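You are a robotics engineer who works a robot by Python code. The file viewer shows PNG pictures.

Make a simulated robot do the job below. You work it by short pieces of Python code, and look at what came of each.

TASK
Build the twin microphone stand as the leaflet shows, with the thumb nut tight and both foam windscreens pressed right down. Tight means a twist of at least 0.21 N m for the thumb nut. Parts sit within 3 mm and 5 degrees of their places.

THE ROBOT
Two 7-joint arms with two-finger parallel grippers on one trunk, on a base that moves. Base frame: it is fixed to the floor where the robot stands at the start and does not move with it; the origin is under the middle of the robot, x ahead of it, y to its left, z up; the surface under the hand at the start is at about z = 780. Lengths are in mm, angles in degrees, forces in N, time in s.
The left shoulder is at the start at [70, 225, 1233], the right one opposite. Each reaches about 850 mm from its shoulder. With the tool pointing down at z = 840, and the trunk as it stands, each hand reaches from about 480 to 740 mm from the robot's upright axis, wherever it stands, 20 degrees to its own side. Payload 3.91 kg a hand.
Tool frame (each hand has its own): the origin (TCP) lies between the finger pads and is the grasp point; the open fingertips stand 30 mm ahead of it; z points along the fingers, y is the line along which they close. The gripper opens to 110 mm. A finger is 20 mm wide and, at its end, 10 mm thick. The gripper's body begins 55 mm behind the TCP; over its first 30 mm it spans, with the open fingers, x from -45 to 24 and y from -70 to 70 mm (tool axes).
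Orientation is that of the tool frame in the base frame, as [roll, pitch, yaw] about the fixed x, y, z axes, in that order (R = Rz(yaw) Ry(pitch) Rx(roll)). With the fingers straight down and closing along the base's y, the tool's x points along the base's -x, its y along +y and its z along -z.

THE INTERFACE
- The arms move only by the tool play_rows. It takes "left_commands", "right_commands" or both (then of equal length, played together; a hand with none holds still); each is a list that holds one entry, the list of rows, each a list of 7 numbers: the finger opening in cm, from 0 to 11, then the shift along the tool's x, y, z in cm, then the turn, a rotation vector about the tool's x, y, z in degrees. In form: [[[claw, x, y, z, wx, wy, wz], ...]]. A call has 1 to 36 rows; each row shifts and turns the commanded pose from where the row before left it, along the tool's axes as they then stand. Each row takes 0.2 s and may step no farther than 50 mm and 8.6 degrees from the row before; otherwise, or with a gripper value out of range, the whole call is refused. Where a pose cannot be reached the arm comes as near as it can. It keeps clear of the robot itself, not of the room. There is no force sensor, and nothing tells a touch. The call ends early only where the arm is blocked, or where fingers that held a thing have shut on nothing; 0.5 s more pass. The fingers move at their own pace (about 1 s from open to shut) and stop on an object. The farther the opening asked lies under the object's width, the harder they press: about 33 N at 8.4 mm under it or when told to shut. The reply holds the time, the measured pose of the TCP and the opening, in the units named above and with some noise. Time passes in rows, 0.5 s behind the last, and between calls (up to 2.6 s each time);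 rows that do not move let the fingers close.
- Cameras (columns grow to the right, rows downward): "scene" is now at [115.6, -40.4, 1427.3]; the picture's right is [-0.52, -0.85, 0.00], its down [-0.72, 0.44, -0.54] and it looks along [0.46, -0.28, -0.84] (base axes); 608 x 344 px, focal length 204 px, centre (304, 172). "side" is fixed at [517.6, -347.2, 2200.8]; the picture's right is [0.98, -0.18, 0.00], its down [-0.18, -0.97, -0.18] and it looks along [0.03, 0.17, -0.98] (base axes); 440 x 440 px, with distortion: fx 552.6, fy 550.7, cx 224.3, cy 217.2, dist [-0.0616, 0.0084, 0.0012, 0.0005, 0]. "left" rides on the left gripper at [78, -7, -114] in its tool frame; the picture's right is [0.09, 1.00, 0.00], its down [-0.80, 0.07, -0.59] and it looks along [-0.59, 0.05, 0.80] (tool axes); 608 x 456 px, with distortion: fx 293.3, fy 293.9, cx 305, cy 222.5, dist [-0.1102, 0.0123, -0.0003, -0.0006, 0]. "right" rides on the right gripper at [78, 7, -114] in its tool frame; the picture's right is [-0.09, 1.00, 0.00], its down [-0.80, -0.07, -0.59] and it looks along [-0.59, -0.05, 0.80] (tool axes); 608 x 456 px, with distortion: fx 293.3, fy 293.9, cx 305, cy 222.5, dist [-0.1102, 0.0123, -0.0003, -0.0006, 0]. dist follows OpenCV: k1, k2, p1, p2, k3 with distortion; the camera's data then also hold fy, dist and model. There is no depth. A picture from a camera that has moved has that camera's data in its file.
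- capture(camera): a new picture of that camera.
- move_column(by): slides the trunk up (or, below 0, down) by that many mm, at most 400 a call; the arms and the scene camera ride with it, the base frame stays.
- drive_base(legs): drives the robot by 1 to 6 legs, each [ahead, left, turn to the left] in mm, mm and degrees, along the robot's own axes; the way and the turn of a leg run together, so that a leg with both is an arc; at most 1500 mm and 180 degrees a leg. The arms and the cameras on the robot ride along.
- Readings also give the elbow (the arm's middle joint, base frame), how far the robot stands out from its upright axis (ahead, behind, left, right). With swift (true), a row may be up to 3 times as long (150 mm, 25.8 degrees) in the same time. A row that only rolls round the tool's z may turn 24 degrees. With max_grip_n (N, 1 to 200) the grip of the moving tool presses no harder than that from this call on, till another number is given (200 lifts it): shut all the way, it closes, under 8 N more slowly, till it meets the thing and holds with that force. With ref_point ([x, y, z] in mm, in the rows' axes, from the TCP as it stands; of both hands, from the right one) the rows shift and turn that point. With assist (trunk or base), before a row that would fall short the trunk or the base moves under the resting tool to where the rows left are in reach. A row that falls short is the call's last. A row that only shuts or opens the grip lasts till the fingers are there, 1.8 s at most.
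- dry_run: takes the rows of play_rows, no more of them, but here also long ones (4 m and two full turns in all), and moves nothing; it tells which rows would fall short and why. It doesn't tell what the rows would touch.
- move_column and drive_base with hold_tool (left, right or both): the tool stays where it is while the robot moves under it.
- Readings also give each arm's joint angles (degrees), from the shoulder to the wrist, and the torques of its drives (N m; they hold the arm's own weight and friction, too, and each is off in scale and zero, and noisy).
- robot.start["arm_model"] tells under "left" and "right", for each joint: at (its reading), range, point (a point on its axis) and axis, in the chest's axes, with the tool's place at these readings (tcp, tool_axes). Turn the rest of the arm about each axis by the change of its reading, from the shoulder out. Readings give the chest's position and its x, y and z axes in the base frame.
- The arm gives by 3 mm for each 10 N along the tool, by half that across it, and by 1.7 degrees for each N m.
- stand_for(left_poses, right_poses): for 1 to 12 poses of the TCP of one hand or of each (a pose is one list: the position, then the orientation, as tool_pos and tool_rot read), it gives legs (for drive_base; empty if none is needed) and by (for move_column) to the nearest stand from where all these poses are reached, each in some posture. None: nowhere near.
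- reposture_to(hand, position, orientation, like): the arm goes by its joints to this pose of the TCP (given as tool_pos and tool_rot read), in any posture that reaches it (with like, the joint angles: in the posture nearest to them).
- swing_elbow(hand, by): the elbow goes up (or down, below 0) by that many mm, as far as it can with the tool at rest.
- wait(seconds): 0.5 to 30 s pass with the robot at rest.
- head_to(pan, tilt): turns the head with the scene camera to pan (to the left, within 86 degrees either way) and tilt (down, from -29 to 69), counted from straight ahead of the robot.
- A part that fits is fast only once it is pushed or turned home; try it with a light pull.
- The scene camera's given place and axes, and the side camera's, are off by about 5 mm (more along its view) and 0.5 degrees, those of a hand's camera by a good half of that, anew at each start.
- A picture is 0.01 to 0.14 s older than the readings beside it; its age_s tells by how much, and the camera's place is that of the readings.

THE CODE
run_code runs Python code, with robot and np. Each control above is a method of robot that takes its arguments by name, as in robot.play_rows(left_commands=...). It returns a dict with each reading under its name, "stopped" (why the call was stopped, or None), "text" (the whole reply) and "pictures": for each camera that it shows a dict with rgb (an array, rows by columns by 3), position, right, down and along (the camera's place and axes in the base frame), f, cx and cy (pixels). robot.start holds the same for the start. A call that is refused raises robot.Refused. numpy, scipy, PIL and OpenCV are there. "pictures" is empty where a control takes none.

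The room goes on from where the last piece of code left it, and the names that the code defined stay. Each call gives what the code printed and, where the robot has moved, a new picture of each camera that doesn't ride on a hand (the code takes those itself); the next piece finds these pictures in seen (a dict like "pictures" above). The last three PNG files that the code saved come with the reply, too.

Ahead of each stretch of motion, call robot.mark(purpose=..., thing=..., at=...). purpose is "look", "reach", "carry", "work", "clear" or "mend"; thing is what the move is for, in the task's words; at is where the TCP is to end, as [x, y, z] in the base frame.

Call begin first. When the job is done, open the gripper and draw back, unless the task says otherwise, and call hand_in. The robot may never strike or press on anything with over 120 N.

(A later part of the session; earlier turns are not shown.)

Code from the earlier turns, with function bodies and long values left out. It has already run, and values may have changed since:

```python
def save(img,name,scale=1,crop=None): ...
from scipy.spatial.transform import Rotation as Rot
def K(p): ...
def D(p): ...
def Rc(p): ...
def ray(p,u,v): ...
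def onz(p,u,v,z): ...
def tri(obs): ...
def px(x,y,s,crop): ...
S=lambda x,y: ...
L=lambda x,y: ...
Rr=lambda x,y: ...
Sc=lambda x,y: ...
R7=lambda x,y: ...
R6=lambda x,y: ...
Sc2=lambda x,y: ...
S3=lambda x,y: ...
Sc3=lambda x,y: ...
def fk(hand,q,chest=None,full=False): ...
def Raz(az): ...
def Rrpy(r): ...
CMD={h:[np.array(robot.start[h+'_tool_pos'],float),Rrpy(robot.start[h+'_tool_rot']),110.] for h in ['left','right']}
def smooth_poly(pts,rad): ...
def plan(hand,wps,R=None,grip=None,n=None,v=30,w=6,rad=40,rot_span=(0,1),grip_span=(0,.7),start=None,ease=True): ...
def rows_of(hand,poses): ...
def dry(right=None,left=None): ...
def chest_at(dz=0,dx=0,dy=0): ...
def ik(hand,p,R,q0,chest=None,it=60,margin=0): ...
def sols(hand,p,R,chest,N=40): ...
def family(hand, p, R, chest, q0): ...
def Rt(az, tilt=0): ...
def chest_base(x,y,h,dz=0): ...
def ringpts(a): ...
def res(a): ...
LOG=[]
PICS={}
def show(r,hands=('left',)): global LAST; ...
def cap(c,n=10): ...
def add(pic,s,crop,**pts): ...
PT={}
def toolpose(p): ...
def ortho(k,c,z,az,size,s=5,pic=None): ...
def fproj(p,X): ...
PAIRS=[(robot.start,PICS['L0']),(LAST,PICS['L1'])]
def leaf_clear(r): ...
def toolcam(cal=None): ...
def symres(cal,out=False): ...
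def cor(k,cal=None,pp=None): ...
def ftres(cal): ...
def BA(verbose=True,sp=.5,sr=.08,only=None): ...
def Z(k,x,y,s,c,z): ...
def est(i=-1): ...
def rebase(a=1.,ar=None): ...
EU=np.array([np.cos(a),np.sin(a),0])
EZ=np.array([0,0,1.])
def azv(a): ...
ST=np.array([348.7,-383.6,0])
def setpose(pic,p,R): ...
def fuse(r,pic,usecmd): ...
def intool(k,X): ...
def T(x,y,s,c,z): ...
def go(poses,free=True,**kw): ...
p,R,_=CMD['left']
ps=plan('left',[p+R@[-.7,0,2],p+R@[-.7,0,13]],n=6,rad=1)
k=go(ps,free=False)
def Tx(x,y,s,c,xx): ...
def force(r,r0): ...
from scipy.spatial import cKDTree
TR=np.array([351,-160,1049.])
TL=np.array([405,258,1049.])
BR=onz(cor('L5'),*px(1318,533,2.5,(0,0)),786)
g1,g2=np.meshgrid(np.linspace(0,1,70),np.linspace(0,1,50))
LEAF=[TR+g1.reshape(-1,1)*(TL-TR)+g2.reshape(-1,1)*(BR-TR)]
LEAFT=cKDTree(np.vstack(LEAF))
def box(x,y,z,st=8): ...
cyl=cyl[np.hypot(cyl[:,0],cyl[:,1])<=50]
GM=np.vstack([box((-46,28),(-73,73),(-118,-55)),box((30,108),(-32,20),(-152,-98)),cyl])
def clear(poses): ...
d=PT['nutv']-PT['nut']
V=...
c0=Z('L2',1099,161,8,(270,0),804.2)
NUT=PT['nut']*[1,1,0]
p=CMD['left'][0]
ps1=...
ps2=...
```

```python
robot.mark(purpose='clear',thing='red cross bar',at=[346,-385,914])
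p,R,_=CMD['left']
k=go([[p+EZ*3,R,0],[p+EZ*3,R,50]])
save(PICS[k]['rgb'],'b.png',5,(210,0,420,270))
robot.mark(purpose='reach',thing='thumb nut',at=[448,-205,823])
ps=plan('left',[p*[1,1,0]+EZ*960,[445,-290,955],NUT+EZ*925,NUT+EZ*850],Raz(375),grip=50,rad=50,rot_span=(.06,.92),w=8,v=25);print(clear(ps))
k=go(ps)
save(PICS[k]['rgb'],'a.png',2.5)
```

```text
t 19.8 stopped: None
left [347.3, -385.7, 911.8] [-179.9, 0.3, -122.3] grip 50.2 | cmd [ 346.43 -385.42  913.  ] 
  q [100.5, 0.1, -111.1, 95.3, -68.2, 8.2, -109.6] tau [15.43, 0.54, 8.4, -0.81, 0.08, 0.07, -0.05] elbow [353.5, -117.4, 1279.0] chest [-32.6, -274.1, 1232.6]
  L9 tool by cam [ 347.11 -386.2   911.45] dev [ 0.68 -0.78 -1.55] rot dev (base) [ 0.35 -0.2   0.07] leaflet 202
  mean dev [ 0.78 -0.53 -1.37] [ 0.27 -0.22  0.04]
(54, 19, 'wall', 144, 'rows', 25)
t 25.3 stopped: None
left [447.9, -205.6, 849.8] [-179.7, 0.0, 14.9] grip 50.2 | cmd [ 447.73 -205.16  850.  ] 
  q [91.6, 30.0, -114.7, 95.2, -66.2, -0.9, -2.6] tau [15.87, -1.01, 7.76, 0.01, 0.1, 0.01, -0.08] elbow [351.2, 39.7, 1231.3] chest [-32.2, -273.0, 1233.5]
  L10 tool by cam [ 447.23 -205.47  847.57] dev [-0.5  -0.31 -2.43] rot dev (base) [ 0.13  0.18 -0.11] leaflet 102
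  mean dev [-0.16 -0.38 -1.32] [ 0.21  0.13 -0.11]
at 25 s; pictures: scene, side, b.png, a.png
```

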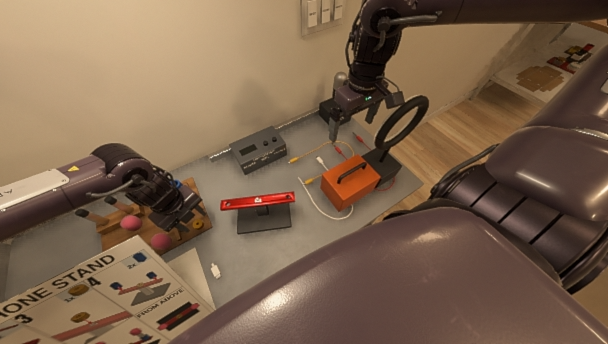

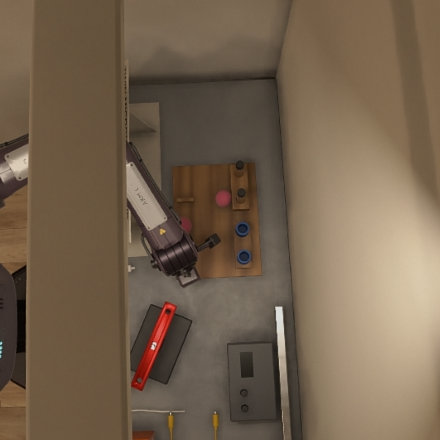

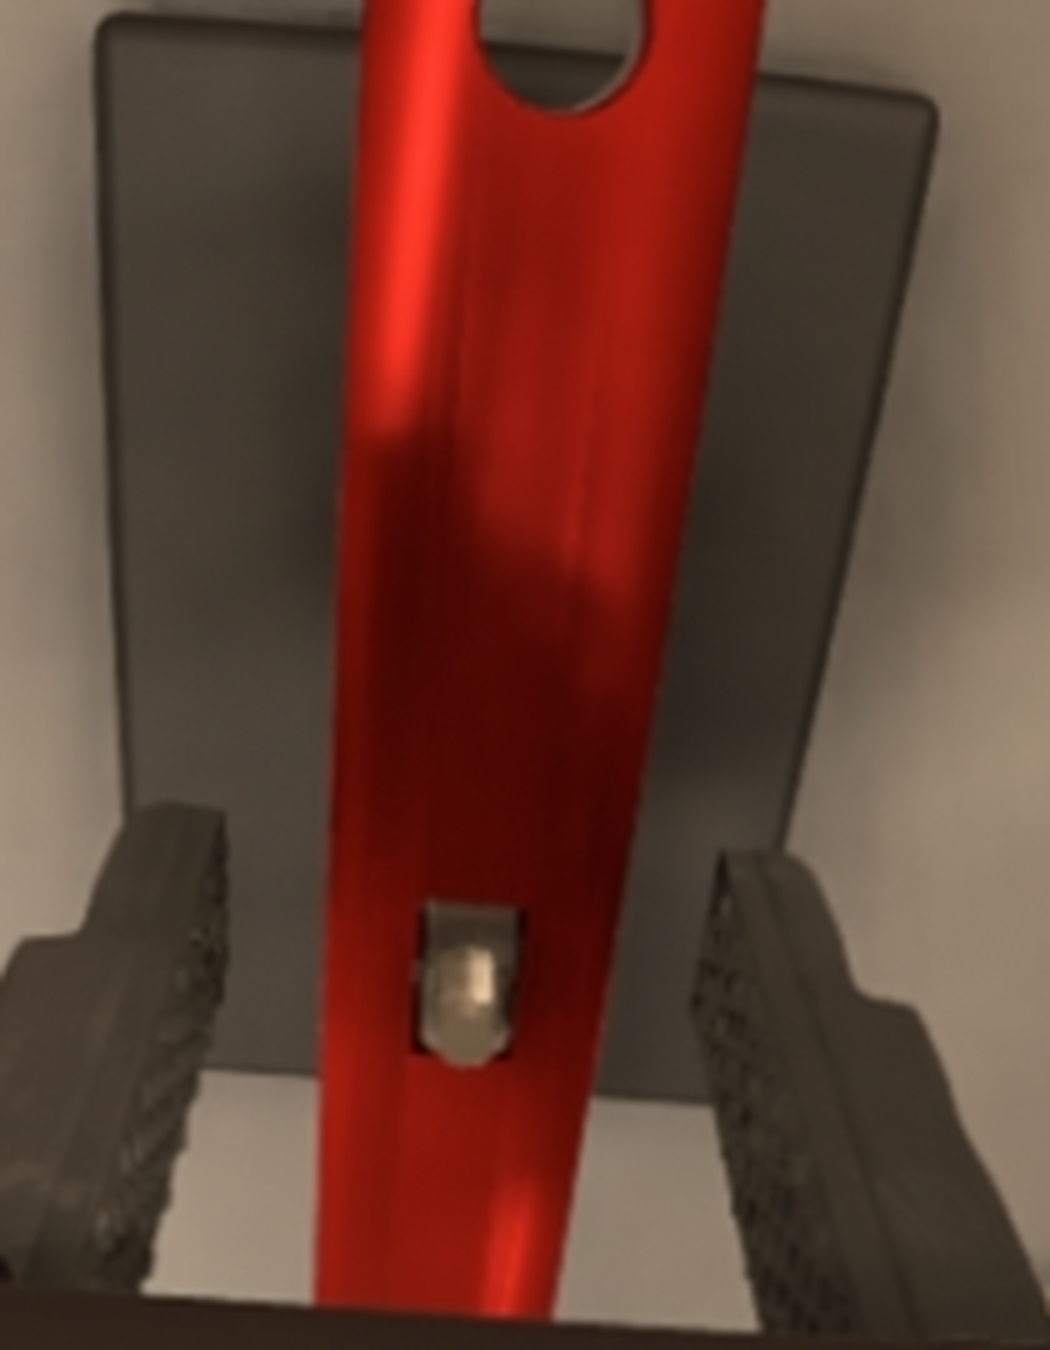

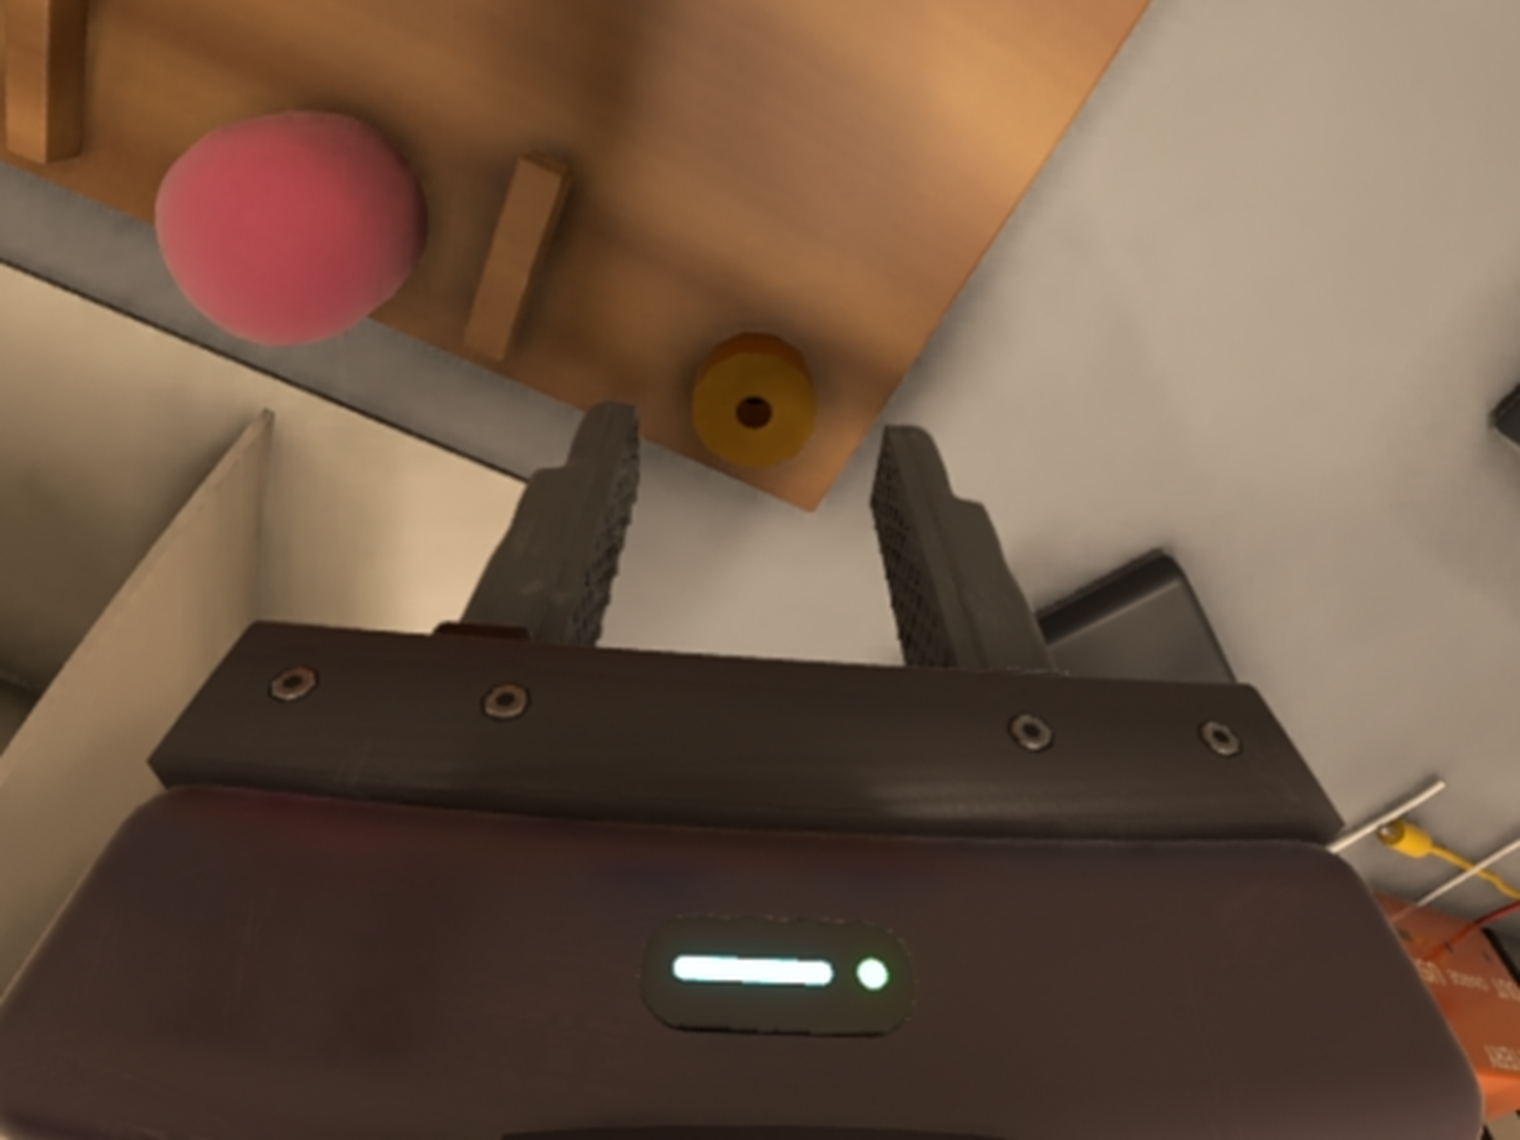

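```python
save(PICS['L10']['rgb'],'a.png',8,(175,50,345,215))
ds=np.array([np.r_[Rrpy(r['left_tool_rot']).T@(pic['raw'][0]-r['left_tool_pos']),np.degrees(Rot.from_matrix(Rrpy(r['left_tool_rot']).T@pic['raw'][1]).as_rotvec())] for r,pic in PAIRS]);print(ds.mean(0),ds.std(0))
```

```text
[-0.3  -0.15  0.94 -0.01 -0.11 -0.02] [0.42 0.93 0.98 0.12 0.08 0.07]
at 25 s; pictures: a.png
```

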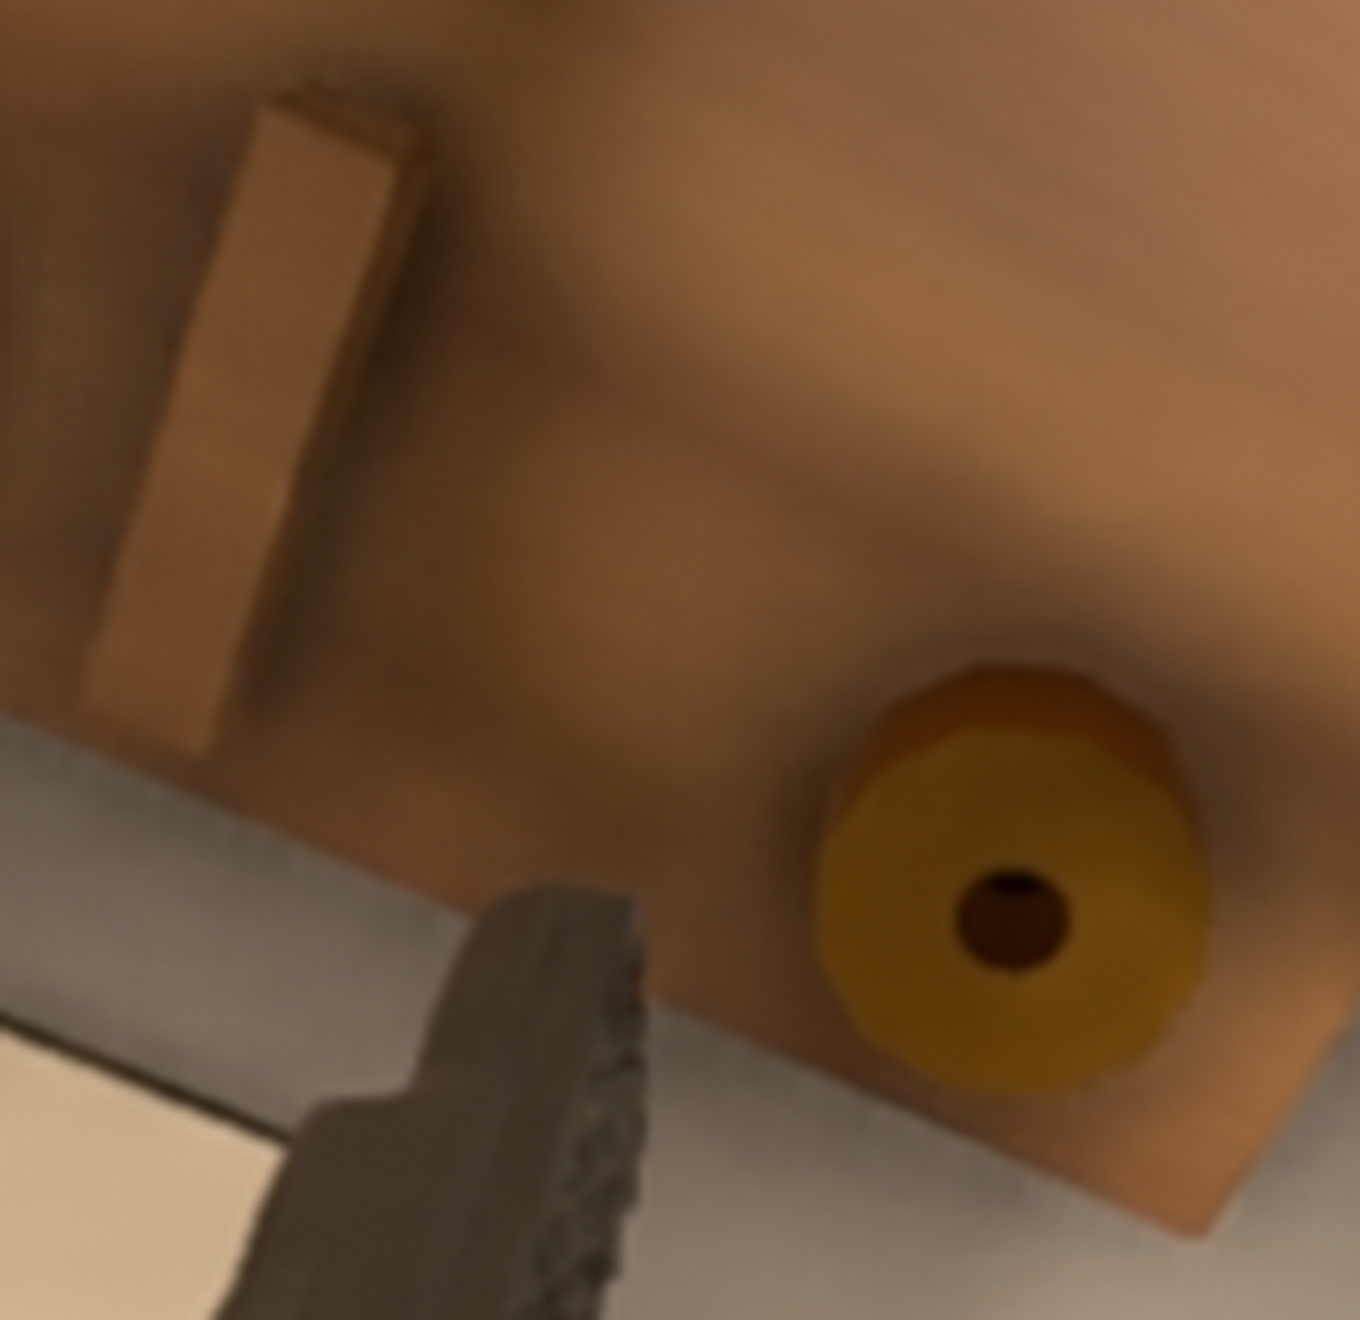

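```python
add('L10',8,(175,50),nut=(1014,920),rib1a=(396,162),rib1b=(261,100),rib1c=(207,758),rib1d=(80,706))
add('L10',2.5,(0,0),ribtip=(270,410))
BA(only=['nut','stud','blk2','holdL','holdR','micL','micR'],sp=.5,sr=.1)
n=intool('L10',PT['nut']);print(n)
f=T(1025,729,8,(175,50),n[2]);print(f,Tx(1028,663,8,(175,50),f[0]))
print('hole',T(956,918,8,(175,50),n[2]),T(1072,922,8,(175,50),n[2]))
```

```text
L [ 1.45  0.2   2.86 -0.06 -0.06 -0.13] +- [0.27 0.78 1.12 0.09 0.08 0.09]
R [ 2.86  2.12  0.33 -0.05  0.02  0.07] +- [0.85 1.08 1.15 0.12 0.11 0.1 ]
C [ 1.7  -2.86  4.25 -0.01  0.06  0.3 ] +- [3.11 3.09 1.96 0.24 0.23 0.15]
S [ 0.99  0.01 -0.43  0.05  0.19 -0.02] +- [3.58 3.42 2.66 0.14 0.15 0.12]
L0 [ 0.01 -0.03  0.55 -0.05 -0.02  0.02]
L1 [-0.53  0.64  0.08  0.11  0.03 -0.06]
L10 [-0.45 -0.54  0.37  0.03  0.03 -0.04]
L2 [ 0.26 -0.37 -0.55 -0.04  0.04 -0.07]
L3 [-0.3   0.55 -0.   -0.02  0.02  0.06]
L4 [ 0.3  -0.09 -0.18  0.06 -0.04  0.07]
L5 [ 0.49 -0.12 -0.31 -0.02 -0.05  0.03]
R0 [-0.11  0.12 -0.03 -0.01  0.    0.03]
R1 [ 0.23 -0.02  0.09  0.02 -0.01 -0.05]
nut [ 448.1  -204.33  803.08] [0.31 0.34 1.4 ]
holdL [ 605.79 -141.66  844.85] [0.61 0.51 1.55]
holdR [ 596.97 -210.72  843.97] [0.72 0.43 1.68]
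micR [616.21 -62.23 902.63] [0.69 0.58 1.61]
micL [624.89   6.72 902.18] [0.72 0.68 1.58]
stud [ 348.87 -382.63  901.69] [0.41 0.42 1.43]
blk2 [591.57 -83.73 790.45] [0.56 0.67 1.62]
cost 81.56404625207608 ft [-0.27 -0.83 -0.17  0.83 -0.62 -1.19 -0.85  0.92]
{'C0': (0.24, 'tray3', 0.6), 'L0': (0.22, 'holdL', 0.7), 'L1': (0.24, 'blk2', 0.7), 'L10': (0.18, 'rib1a', 0.5), 'L2': (0.22, 'foot', 0.8), 'L3': (0.18, 'rib1c', 0.5), 'L4': (0.28, 'blk2', 0.6), 'L5': (0.2, 'bc3', 0.5), 'R0': (0.25, 'foot', 1.1), 'R1': (0.21, 'post2', 0.5), 'S0': (0.11, 'bmid', 0.2)}
[ 1.37 -1.16 46.42]
[16.07 -1.63 46.42] [16.07 -1.52 60.11]
hole [ 1.19 -5.47 46.42] [ 1.63  3.06 46.42]
at 25 s; pictures: none, as the robot has not moved
```

```python
p,R,_=CMD['left']
ps=plan('left',[p+R@[1.4,-1.15,26]],n=4);ps.append([ps[-1][0],R,0])
k=go(ps,free=False)
save(PICS[k]['rgb'],'a.png',9,(240,135,370,245))
```

```text
t 27.2 stopped: None
left [449.1, -204.2, 824.2] [-179.8, -0.1, 14.9] grip 26.9 | cmd [ 448.78 -203.68  824.  ] 
  q [88.7, 29.0, -115.8, 92.3, -63.6, -2.5, -4.3] tau [15.25, -0.85, 7.4, 0.46, -0.13, 0.28, -0.02] elbow [351.2, 32.4, 1217.5] chest [-32.1, -273.0, 1233.5]
  L11 tool by cam [ 449.4  -204.49  823.  ] dev [ 0.62 -0.8  -1.  ] rot dev (base) [0.06 0.03 0.03] leaflet 104
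  mean dev [ 0.47 -0.66 -0.4 ] [ 0.14 -0.01 -0.03]
at 27 s; pictures: scene, side, a.png
```

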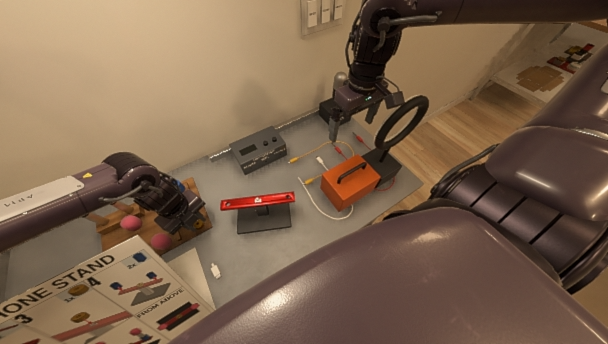

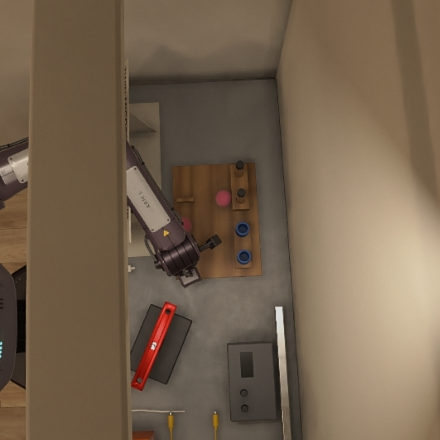

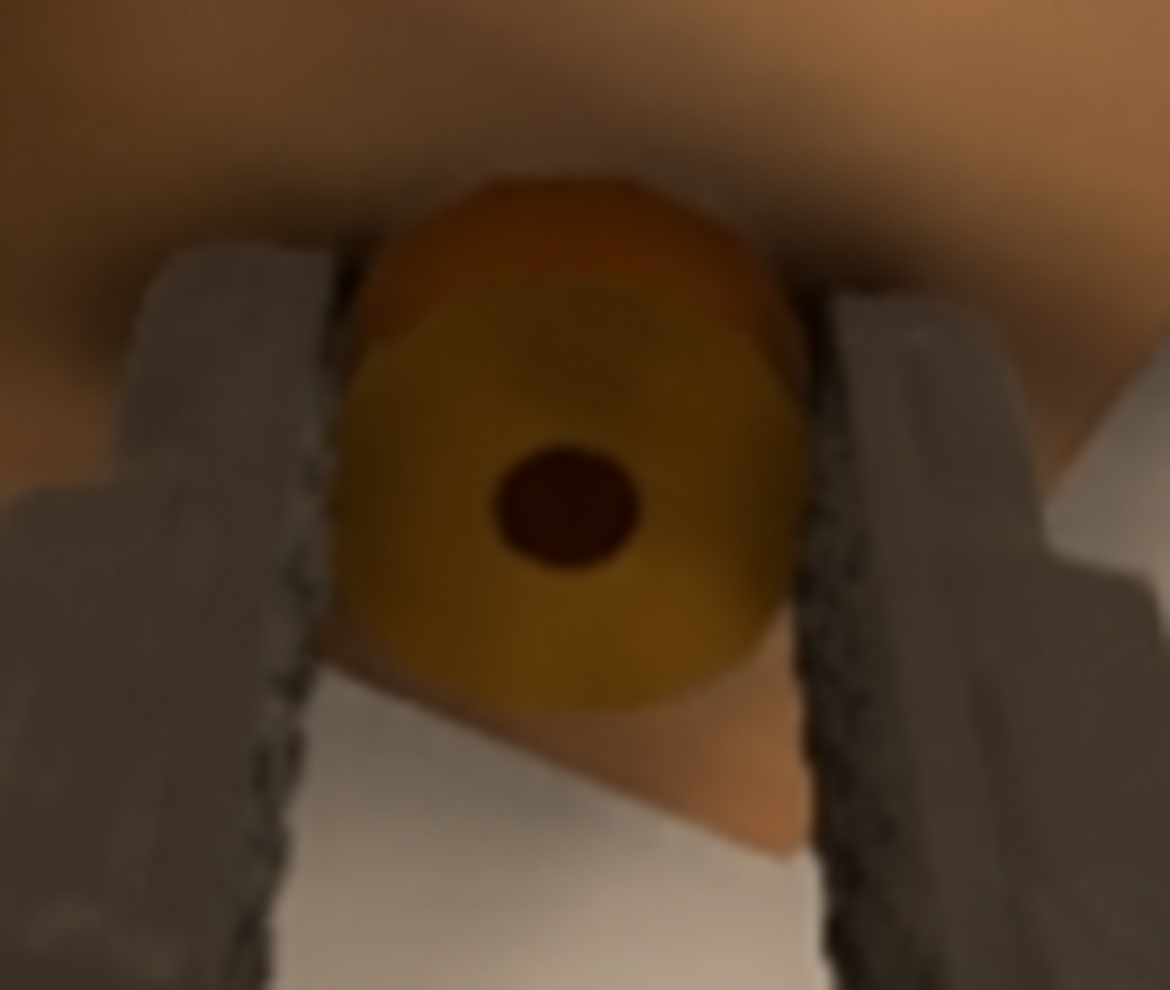

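```python
print('nut in tool',T(567,508,9,(240,135),20.6))
ST=PT['stud']*[1,1,0]
robot.mark(purpose='carry',thing='thumb nut',at=[349,-383,934])
ps=plan('left',[NUT+EZ*900+[4,-8,0],[445,-340,955],ST-15*azv(145)+EZ*948],Raz(505),rad=60,rot_span=(.28,1),w=8.2,v=25);print(clear(ps))
assert clear(ps)[0]>40
k=go(ps)
save(PICS[k]['rgb'],'a.png',2.5);save(PICS[k]['rgb'],'b.png',9,(240,105,370,235))
```

```text
nut in tool [-1.34 -0.01 20.6 ]
(48, 8, 'wall', 147, 'rows', 28)
t 33.4 stopped: None
left [360.8, -392.6, 947.7] [179.8, 0.1, 145.2] grip 26.9 | cmd [ 361.16 -391.24  948.  ] 
  q [102.5, 0.6, -107.1, 93.2, -72.5, 11.2, 155.3] tau [15.0, 1.66, 8.33, -1.28, 0.05, 0.12, -0.04] elbow [352.7, -113.4, 1295.2] chest [-32.4, -274.7, 1233.8]
  L12 tool by cam [ 361.84 -392.75  946.71] dev [ 0.68 -1.51 -1.29] rot dev (base) [ 0.08 -0.31  0.18] leaflet 224
  mean dev [ 0.16 -1.44 -0.79] [ 0.09 -0.25  0.19]
at 33 s; pictures: scene, side, a.png, b.png
```

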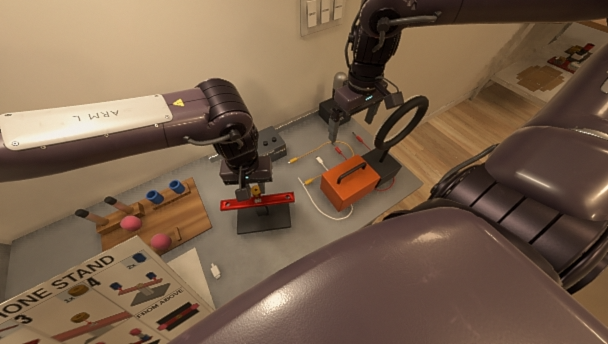

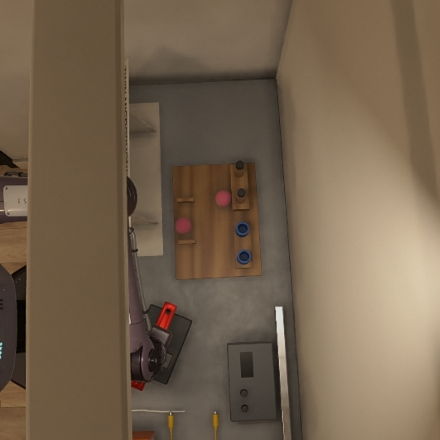

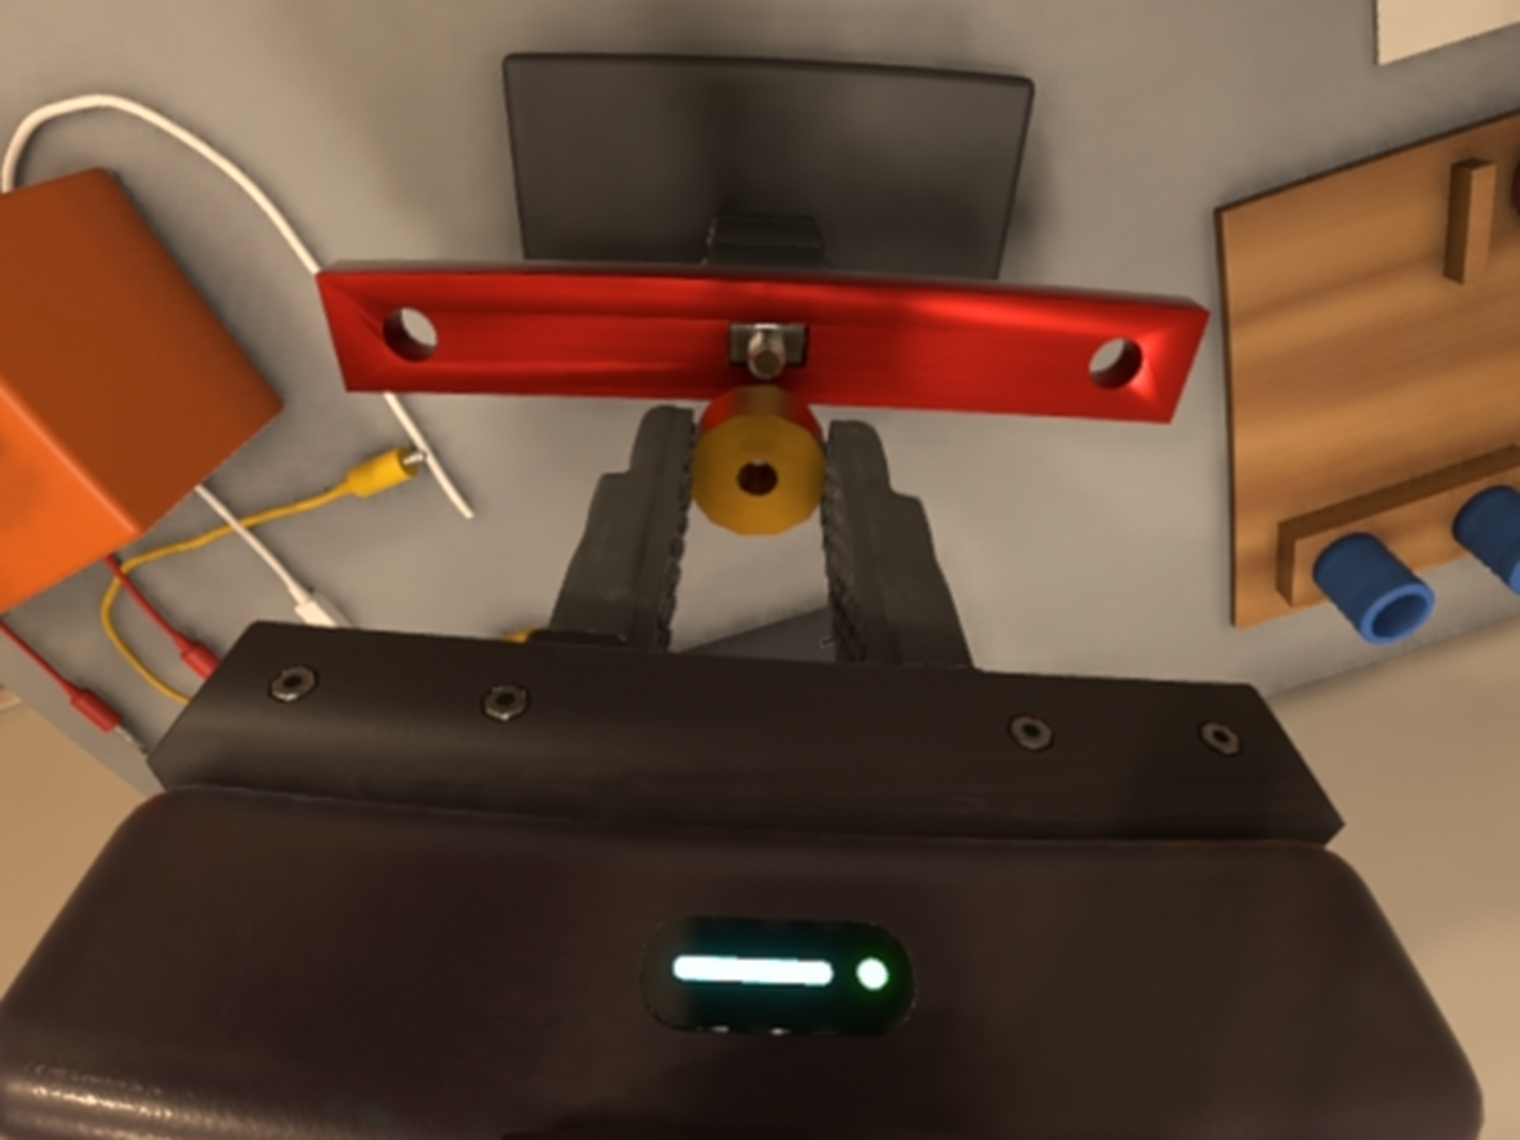

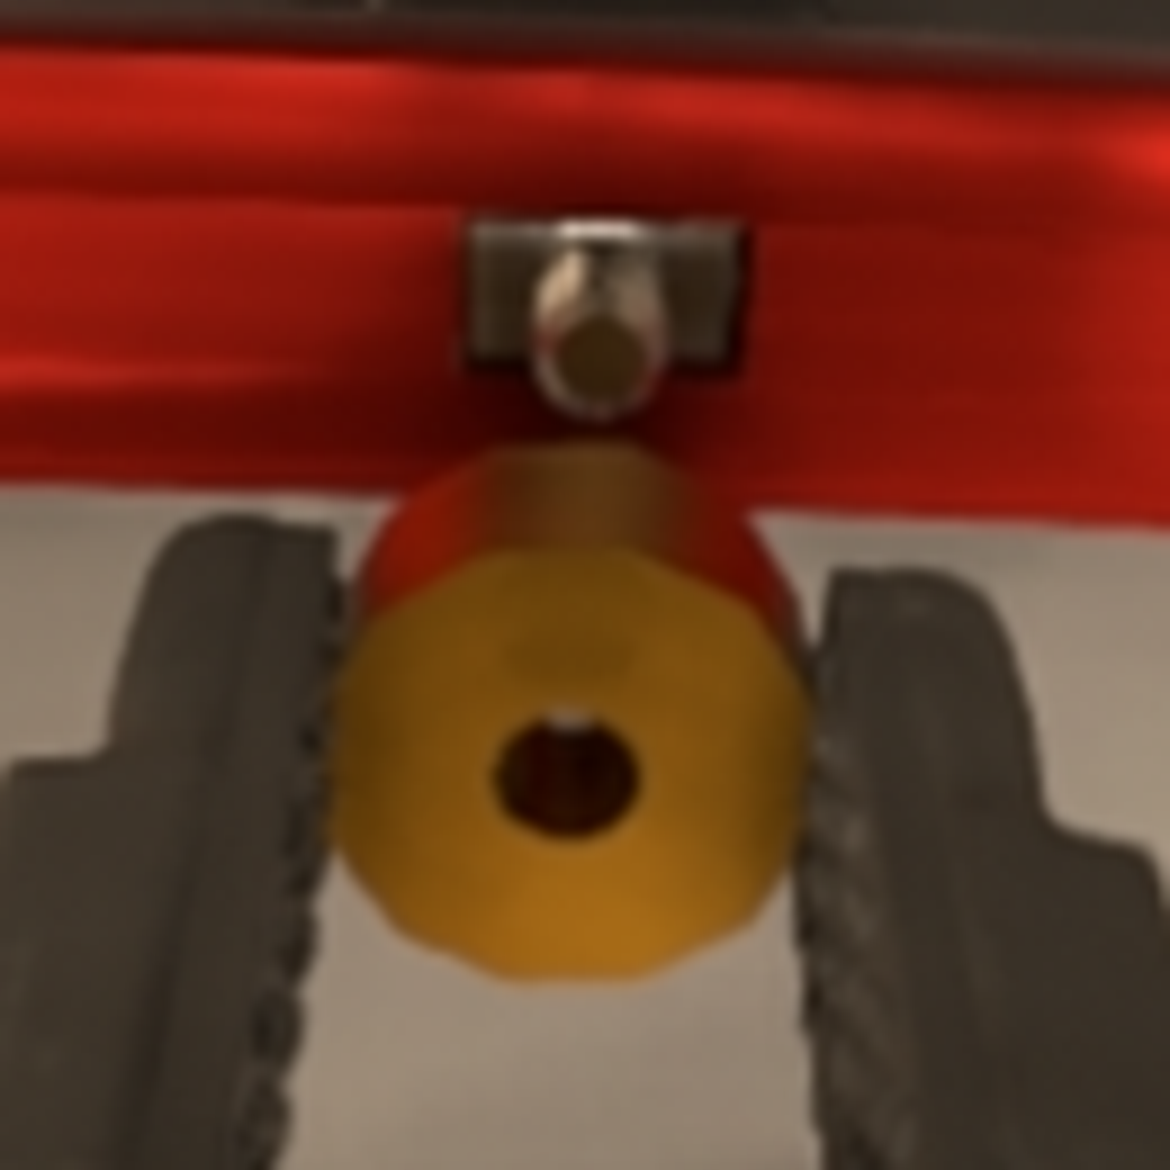

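```python
c=(240,105)
add('L12',9,c,stud=(598,360))
add('L12',2.5,(0,0),holdR=(1398,615),foot=(1378,66),rib1a=(1464,285),rib1c=(1474,167),hR=(410,333),hL=(1116,363))
add('L9',5,(210,0),stud=(466,1038),hR=(564,22))
add('L11',9,(240,135),trayc=(790,866));add('L10',8,(175,50),trayc=(1200,1243));add('L12',2.5,(0,0),trayc=(1221,212))
BA(only=['nut','stud','hR','holdL','holdR','micL','micR'],sp=.5,sr=.1)
s=intool('L12',PT['stud']);print('stud',s,T(598,360,9,c,s[2]))
n=intool('L10',PT['nut']);w0=T(1025,729,8,(175,50),n[2])-T(1010,1097,8,(175,50),n[2]);print('AF',w0,'nut z L11',intool('L11',PT['nut']))
for z in [19,20,21]: print(z,T(568,779,9,c,z),T(587,549,9,c,z)-T(565,983,9,c,z),(T(587,549,9,c,z)+T(565,983,9,c,z))/2,Tx(585,440,9,c,T(587,549,9,c,z)[0]))
```

```text
L [ 1.5   0.05  2.81 -0.04 -0.08 -0.1 ] +- [0.25 0.77 1.09 0.08 0.07 0.08]
R [2.93 2.69 0.09 0.   0.   0.05] +- [0.8  1.03 1.12 0.12 0.11 0.1 ]
C [ 1.83 -3.11  4.03 -0.01  0.07  0.25] +- [3.12 3.11 1.95 0.24 0.23 0.15]
S [ 1.01  0.   -0.91  0.04  0.19  0.  ] +- [3.58 3.42 2.6  0.14 0.15 0.11]
L0 [ 0.08 -0.01  0.72 -0.07 -0.04  0.05]
L1 [-0.3   0.51  0.16  0.09  0.02 -0.02]
L10 [-0.63 -0.59  0.45  0.02  0.03 -0.05]
L11 [ 0.02 -0.14  0.04 -0.    0.    0.  ]
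L12 [-0.32  0.39 -0.39  0.05 -0.   -0.18]
L2 [ 0.23 -0.32 -0.48 -0.03  0.02 -0.05]
L3 [-0.29  0.59 -0.   -0.02  0.01  0.1 ]
L4 [ 0.31 -0.07 -0.27  0.06 -0.07  0.12]
L5 [ 0.51  0.1  -0.24 -0.02 -0.03  0.03]
L9 [ 0.15 -0.48  0.02 -0.    0.   -0.02]
R0 [-0.1   0.01 -0.12 -0.03  0.02  0.03]
R1 [ 0.25  0.09  0.2   0.02 -0.01 -0.05]
nut [ 448.03 -204.43  802.97] [0.27 0.27 1.36]
holdL [ 605.8  -141.78  844.76] [0.6  0.47 1.52]
holdR [ 597.13 -210.91  843.65] [0.57 0.37 1.49]
micR [616.24 -62.29 902.46] [0.68 0.56 1.57]
micL [624.95   6.72 901.93] [0.7  0.66 1.54]
stud [ 348.84 -382.81  902.66] [0.31 0.3  1.33]
hR [ 303.02 -454.7   890.6 ] [0.41 0.49 1.56]
cost 103.16748675618233 ft [-0.02 -0.81  0.05  0.82 -0.35 -1.16 -0.65  0.89]
{'C0': (0.25, 'tray3', 0.6), 'L0': (0.22, 'holdL', 0.8), 'L1': (0.26, 'foot', 1.0), 'L10': (0.33, 'rib1c', 0.8), 'L11': (0.02, 'trayc', 0.0), 'L12': (0.34, 'rib1c', 0.9), 'L2': (0.21, 'rib1c', 0.6), 'L3': (0.19, 'rib1c', 0.5), 'L4': (0.27, 'blk2', 0.7), 'L5': (0.17, 'bc3', 0.4), 'L9': (0.07, 'stud', 0.1), 'R0': (0.29, 'foot', 1.5), 'R1': (0.23, 'post2', 0.5), 'S0': (0.11, 'bmid', 0.2)}
stud [15.14  0.27 44.4 ] [14.99  0.36 44.4 ]
AF [29.52 -1.3   0.  ] nut z L11 [-1.2  -0.33 20.67]
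19 [-0.23 -0.02 19.  ] [28.53 -1.16  0.  ] [-0.09  0.4  19.  ] [14.17 -0.34 33.73]
20 [-0.81  0.02 20.  ] [28.75 -1.17  0.  ] [-0.68  0.44 20.  ] [13.7  -0.31 34.84]
21 [-1.39  0.06 21.  ] [28.97 -1.18  0.  ] [-1.26  0.48 21.  ] [13.22 -0.27 35.96]
at 33 s; pictures: none, as the robot has not moved
```

```python
p,R,_=CMD['left'];REF=LOG[-1]
k=go(plan('left',[p+R@[16.1,.3,2],p+R@[16.1,.3,7]],n=4,rad=6))
save(PICS[k]['rgb'],'a.png',4,(110,70,510,240))
for kk in ['L12']:
    print([intool(kk,Z(kk,x,y,2.5,(0,0),891.5)) for x,y in [(410,333),(1116,363)]])
```

```text
t 34.6 stopped: None
left [347.5, -382.0, 939.8] [179.6, 0.0, 145.0] grip 26.9 | cmd [ 348.15 -381.76  941.  ] 
  q [101.7, 2.1, -107.0, 96.9, -72.4, 9.3, 157.4] tau [14.6, 1.36, 8.47, -0.93, 0.08, -0.01, 0.0] elbow [356.7, -106.4, 1285.9] chest [-32.4, -274.8, 1233.8]
  L13 tool by cam [ 347.92 -380.89  939.22] dev [-0.22  0.86 -1.78] rot dev (base) [ 0.19 -0.3   0.04] leaflet 217
  mean dev [-0.43  0.31 -1.49] [ 0.26 -0.26  0.02]
[array([ 11.76, -84.56,  55.28]), array([19.23, 86.14, 55.84])]
at 35 s; pictures: scene, side, a.png
```

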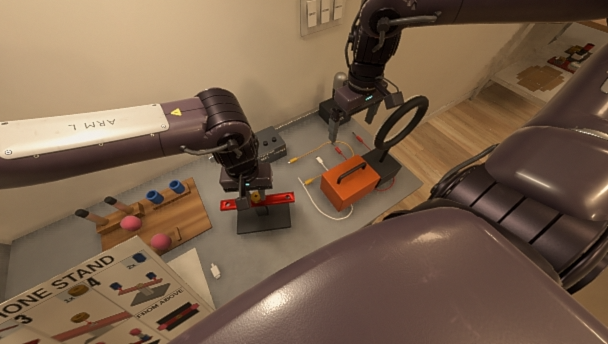

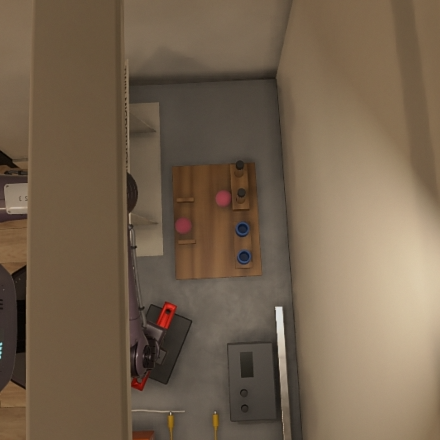

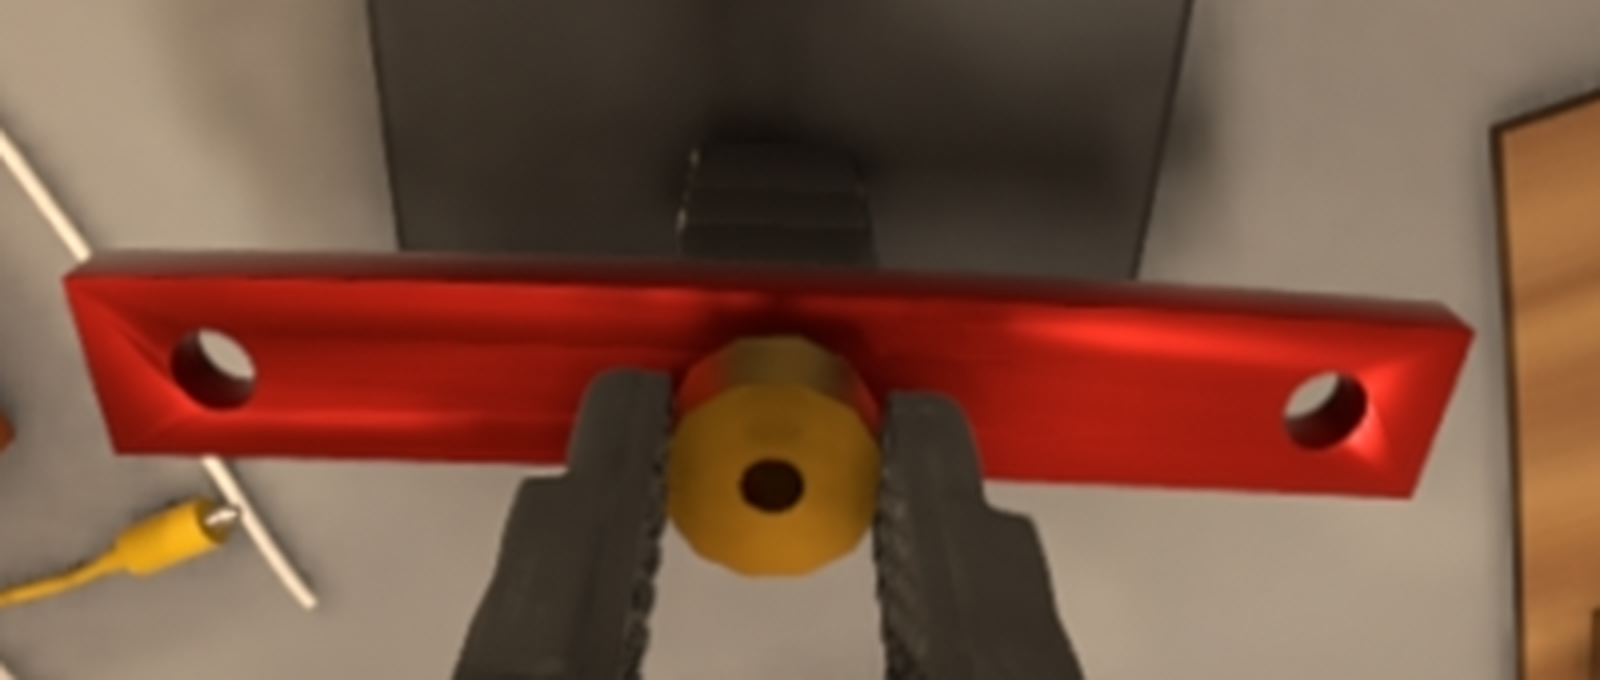

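```python
def barpose(a,b,s,c,Lh=170.87):
    z=50
    for i in range(5):
        A=T(*a,s,c,z-.25);B=T(*b,s,c,z+.25);z=(z+112)*Lh/np.linalg.norm(A-B)-112
    return (A+B)/2
print(barpose((410,333),(1116,363),2.5,(0,0)));m=barpose((214,369),(1325,410),4,(110,70));print(m)
p,R,_=CMD['left'];REF=LOG[-1]
d=np.clip(m[:2]-[.3,.3]-[-1.2,.05],-1,1);print(d)
k=go(plan('left',[p+R@[d[0],d[1],1],p+R@[d[0],d[1],6]],n=4,rad=1),free=False);print(force(LOG[-1],REF))
save(PICS[k]['rgb'],'a.png',4,(110,70,510,240))
```

```text
[15.49  0.78 55.57]
[-0.18  0.23 49.1 ]
[ 0.72 -0.12]
t 35.6 stopped: None
left [346.9, -382.7, 934.5] [179.7, 0.0, 145.1] grip 26.9 | cmd [ 347.49 -381.44  935.  ] 
  q [101.0, 2.0, -107.5, 96.7, -72.0, 8.6, 157.4] tau [14.63, 0.81, 8.7, -0.72, 0.14, 0.05, -0.04] elbow [354.5, -103.3, 1285.1] chest [-32.4, -274.7, 1233.8]
  L14 tool by cam [ 347.47 -382.44  934.19] dev [-0.02 -0.99 -0.81] rot dev (base) [ 0.16 -0.34  0.13] leaflet 212
  mean dev [-0.31 -1.12 -0.65] [ 0.21 -0.26  0.11]
(array([-0.8 , -0.43,  0.39]), np.float64(0.18124584849400197))
at 36 s; pictures: scene, side, a.png
```

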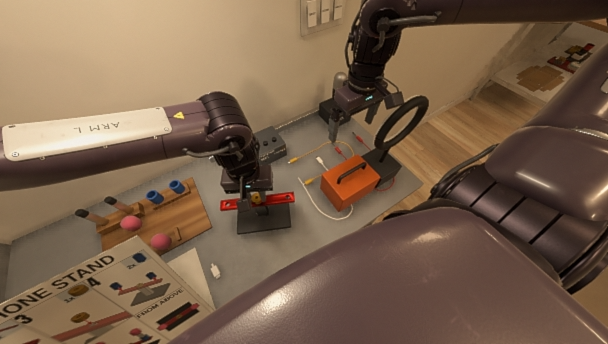

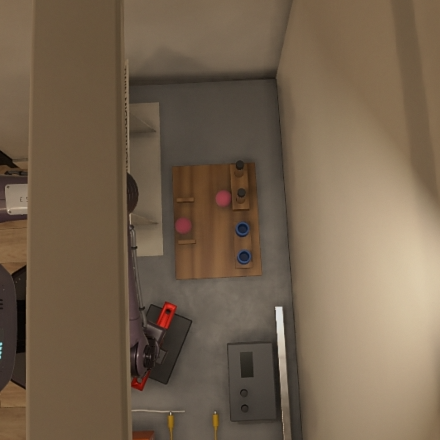

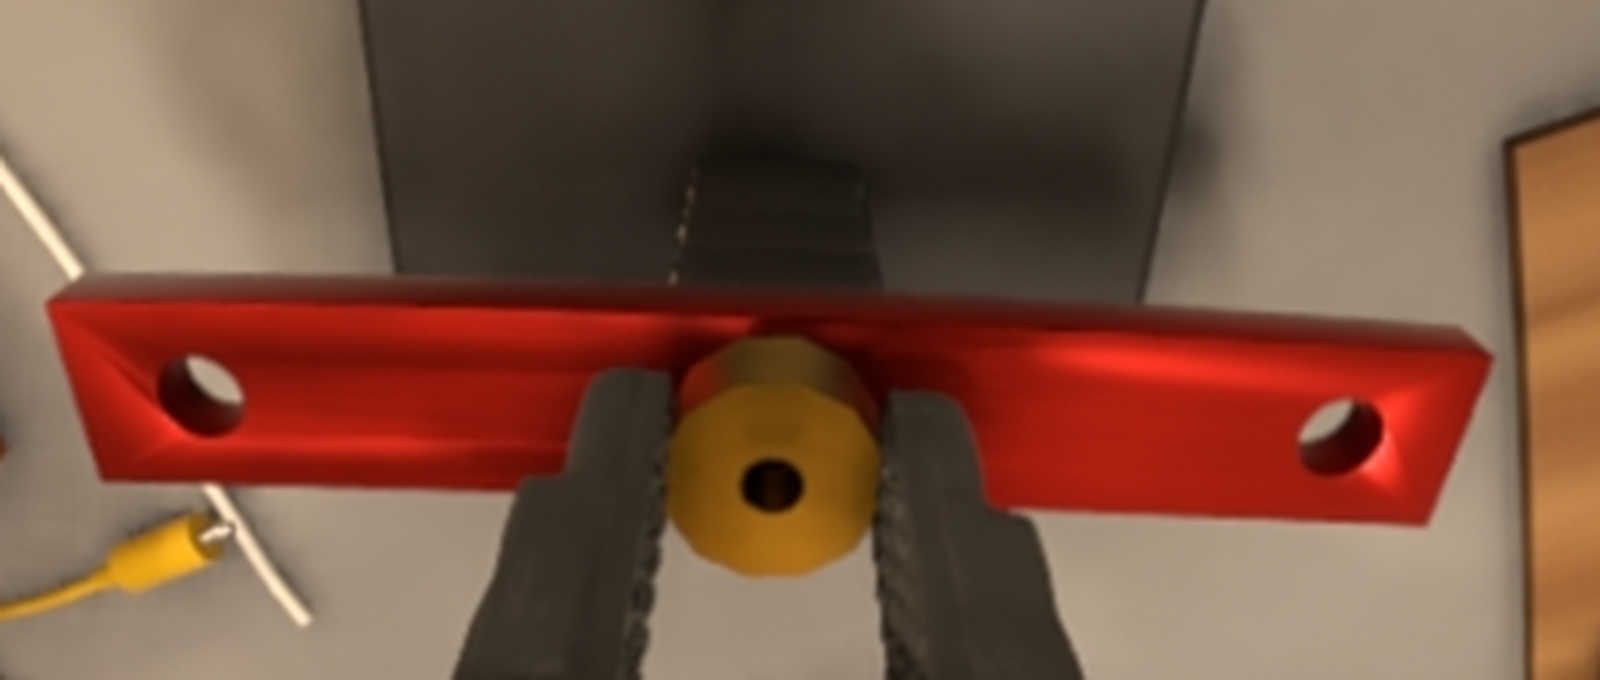

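```python
print(barpose((201,396),(1340,437),4,(110,70)))
p,R,_=CMD['left']
k=go(plan('left',[p-EZ*3],n=2),free=False);print(force(LOG[-1],REF))
save(PICS[k]['rgb'],'a.png',4,(110,70,510,240))
```

```text
[-1.49  0.58 42.69]
t 36.3 stopped: None
left [346.8, -382.4, 933.8] [179.8, 0.1, 145.1] grip 26.9 | cmd [ 347.49 -381.44  932.  ] 
  q [100.8, 2.0, -107.6, 96.7, -71.8, 8.4, 157.3] tau [13.91, -0.13, 7.74, -0.86, 0.19, 0.35, -0.08] elbow [356.5, -107.5, 1286.0] chest [-32.7, -274.2, 1233.9]
  L15 tool by cam [ 347.87 -381.57  932.53] dev [ 0.38 -0.12  0.53] rot dev (base) [ 0.06 -0.4   0.12] leaflet 211
  mean dev [-0.15 -0.54  1.17] [ 0.08 -0.3   0.11]
(array([-0.9 , -1.23, -2.87]), np.float64(-2.685814569419661))
at 36 s; pictures: scene, side, a.png
```

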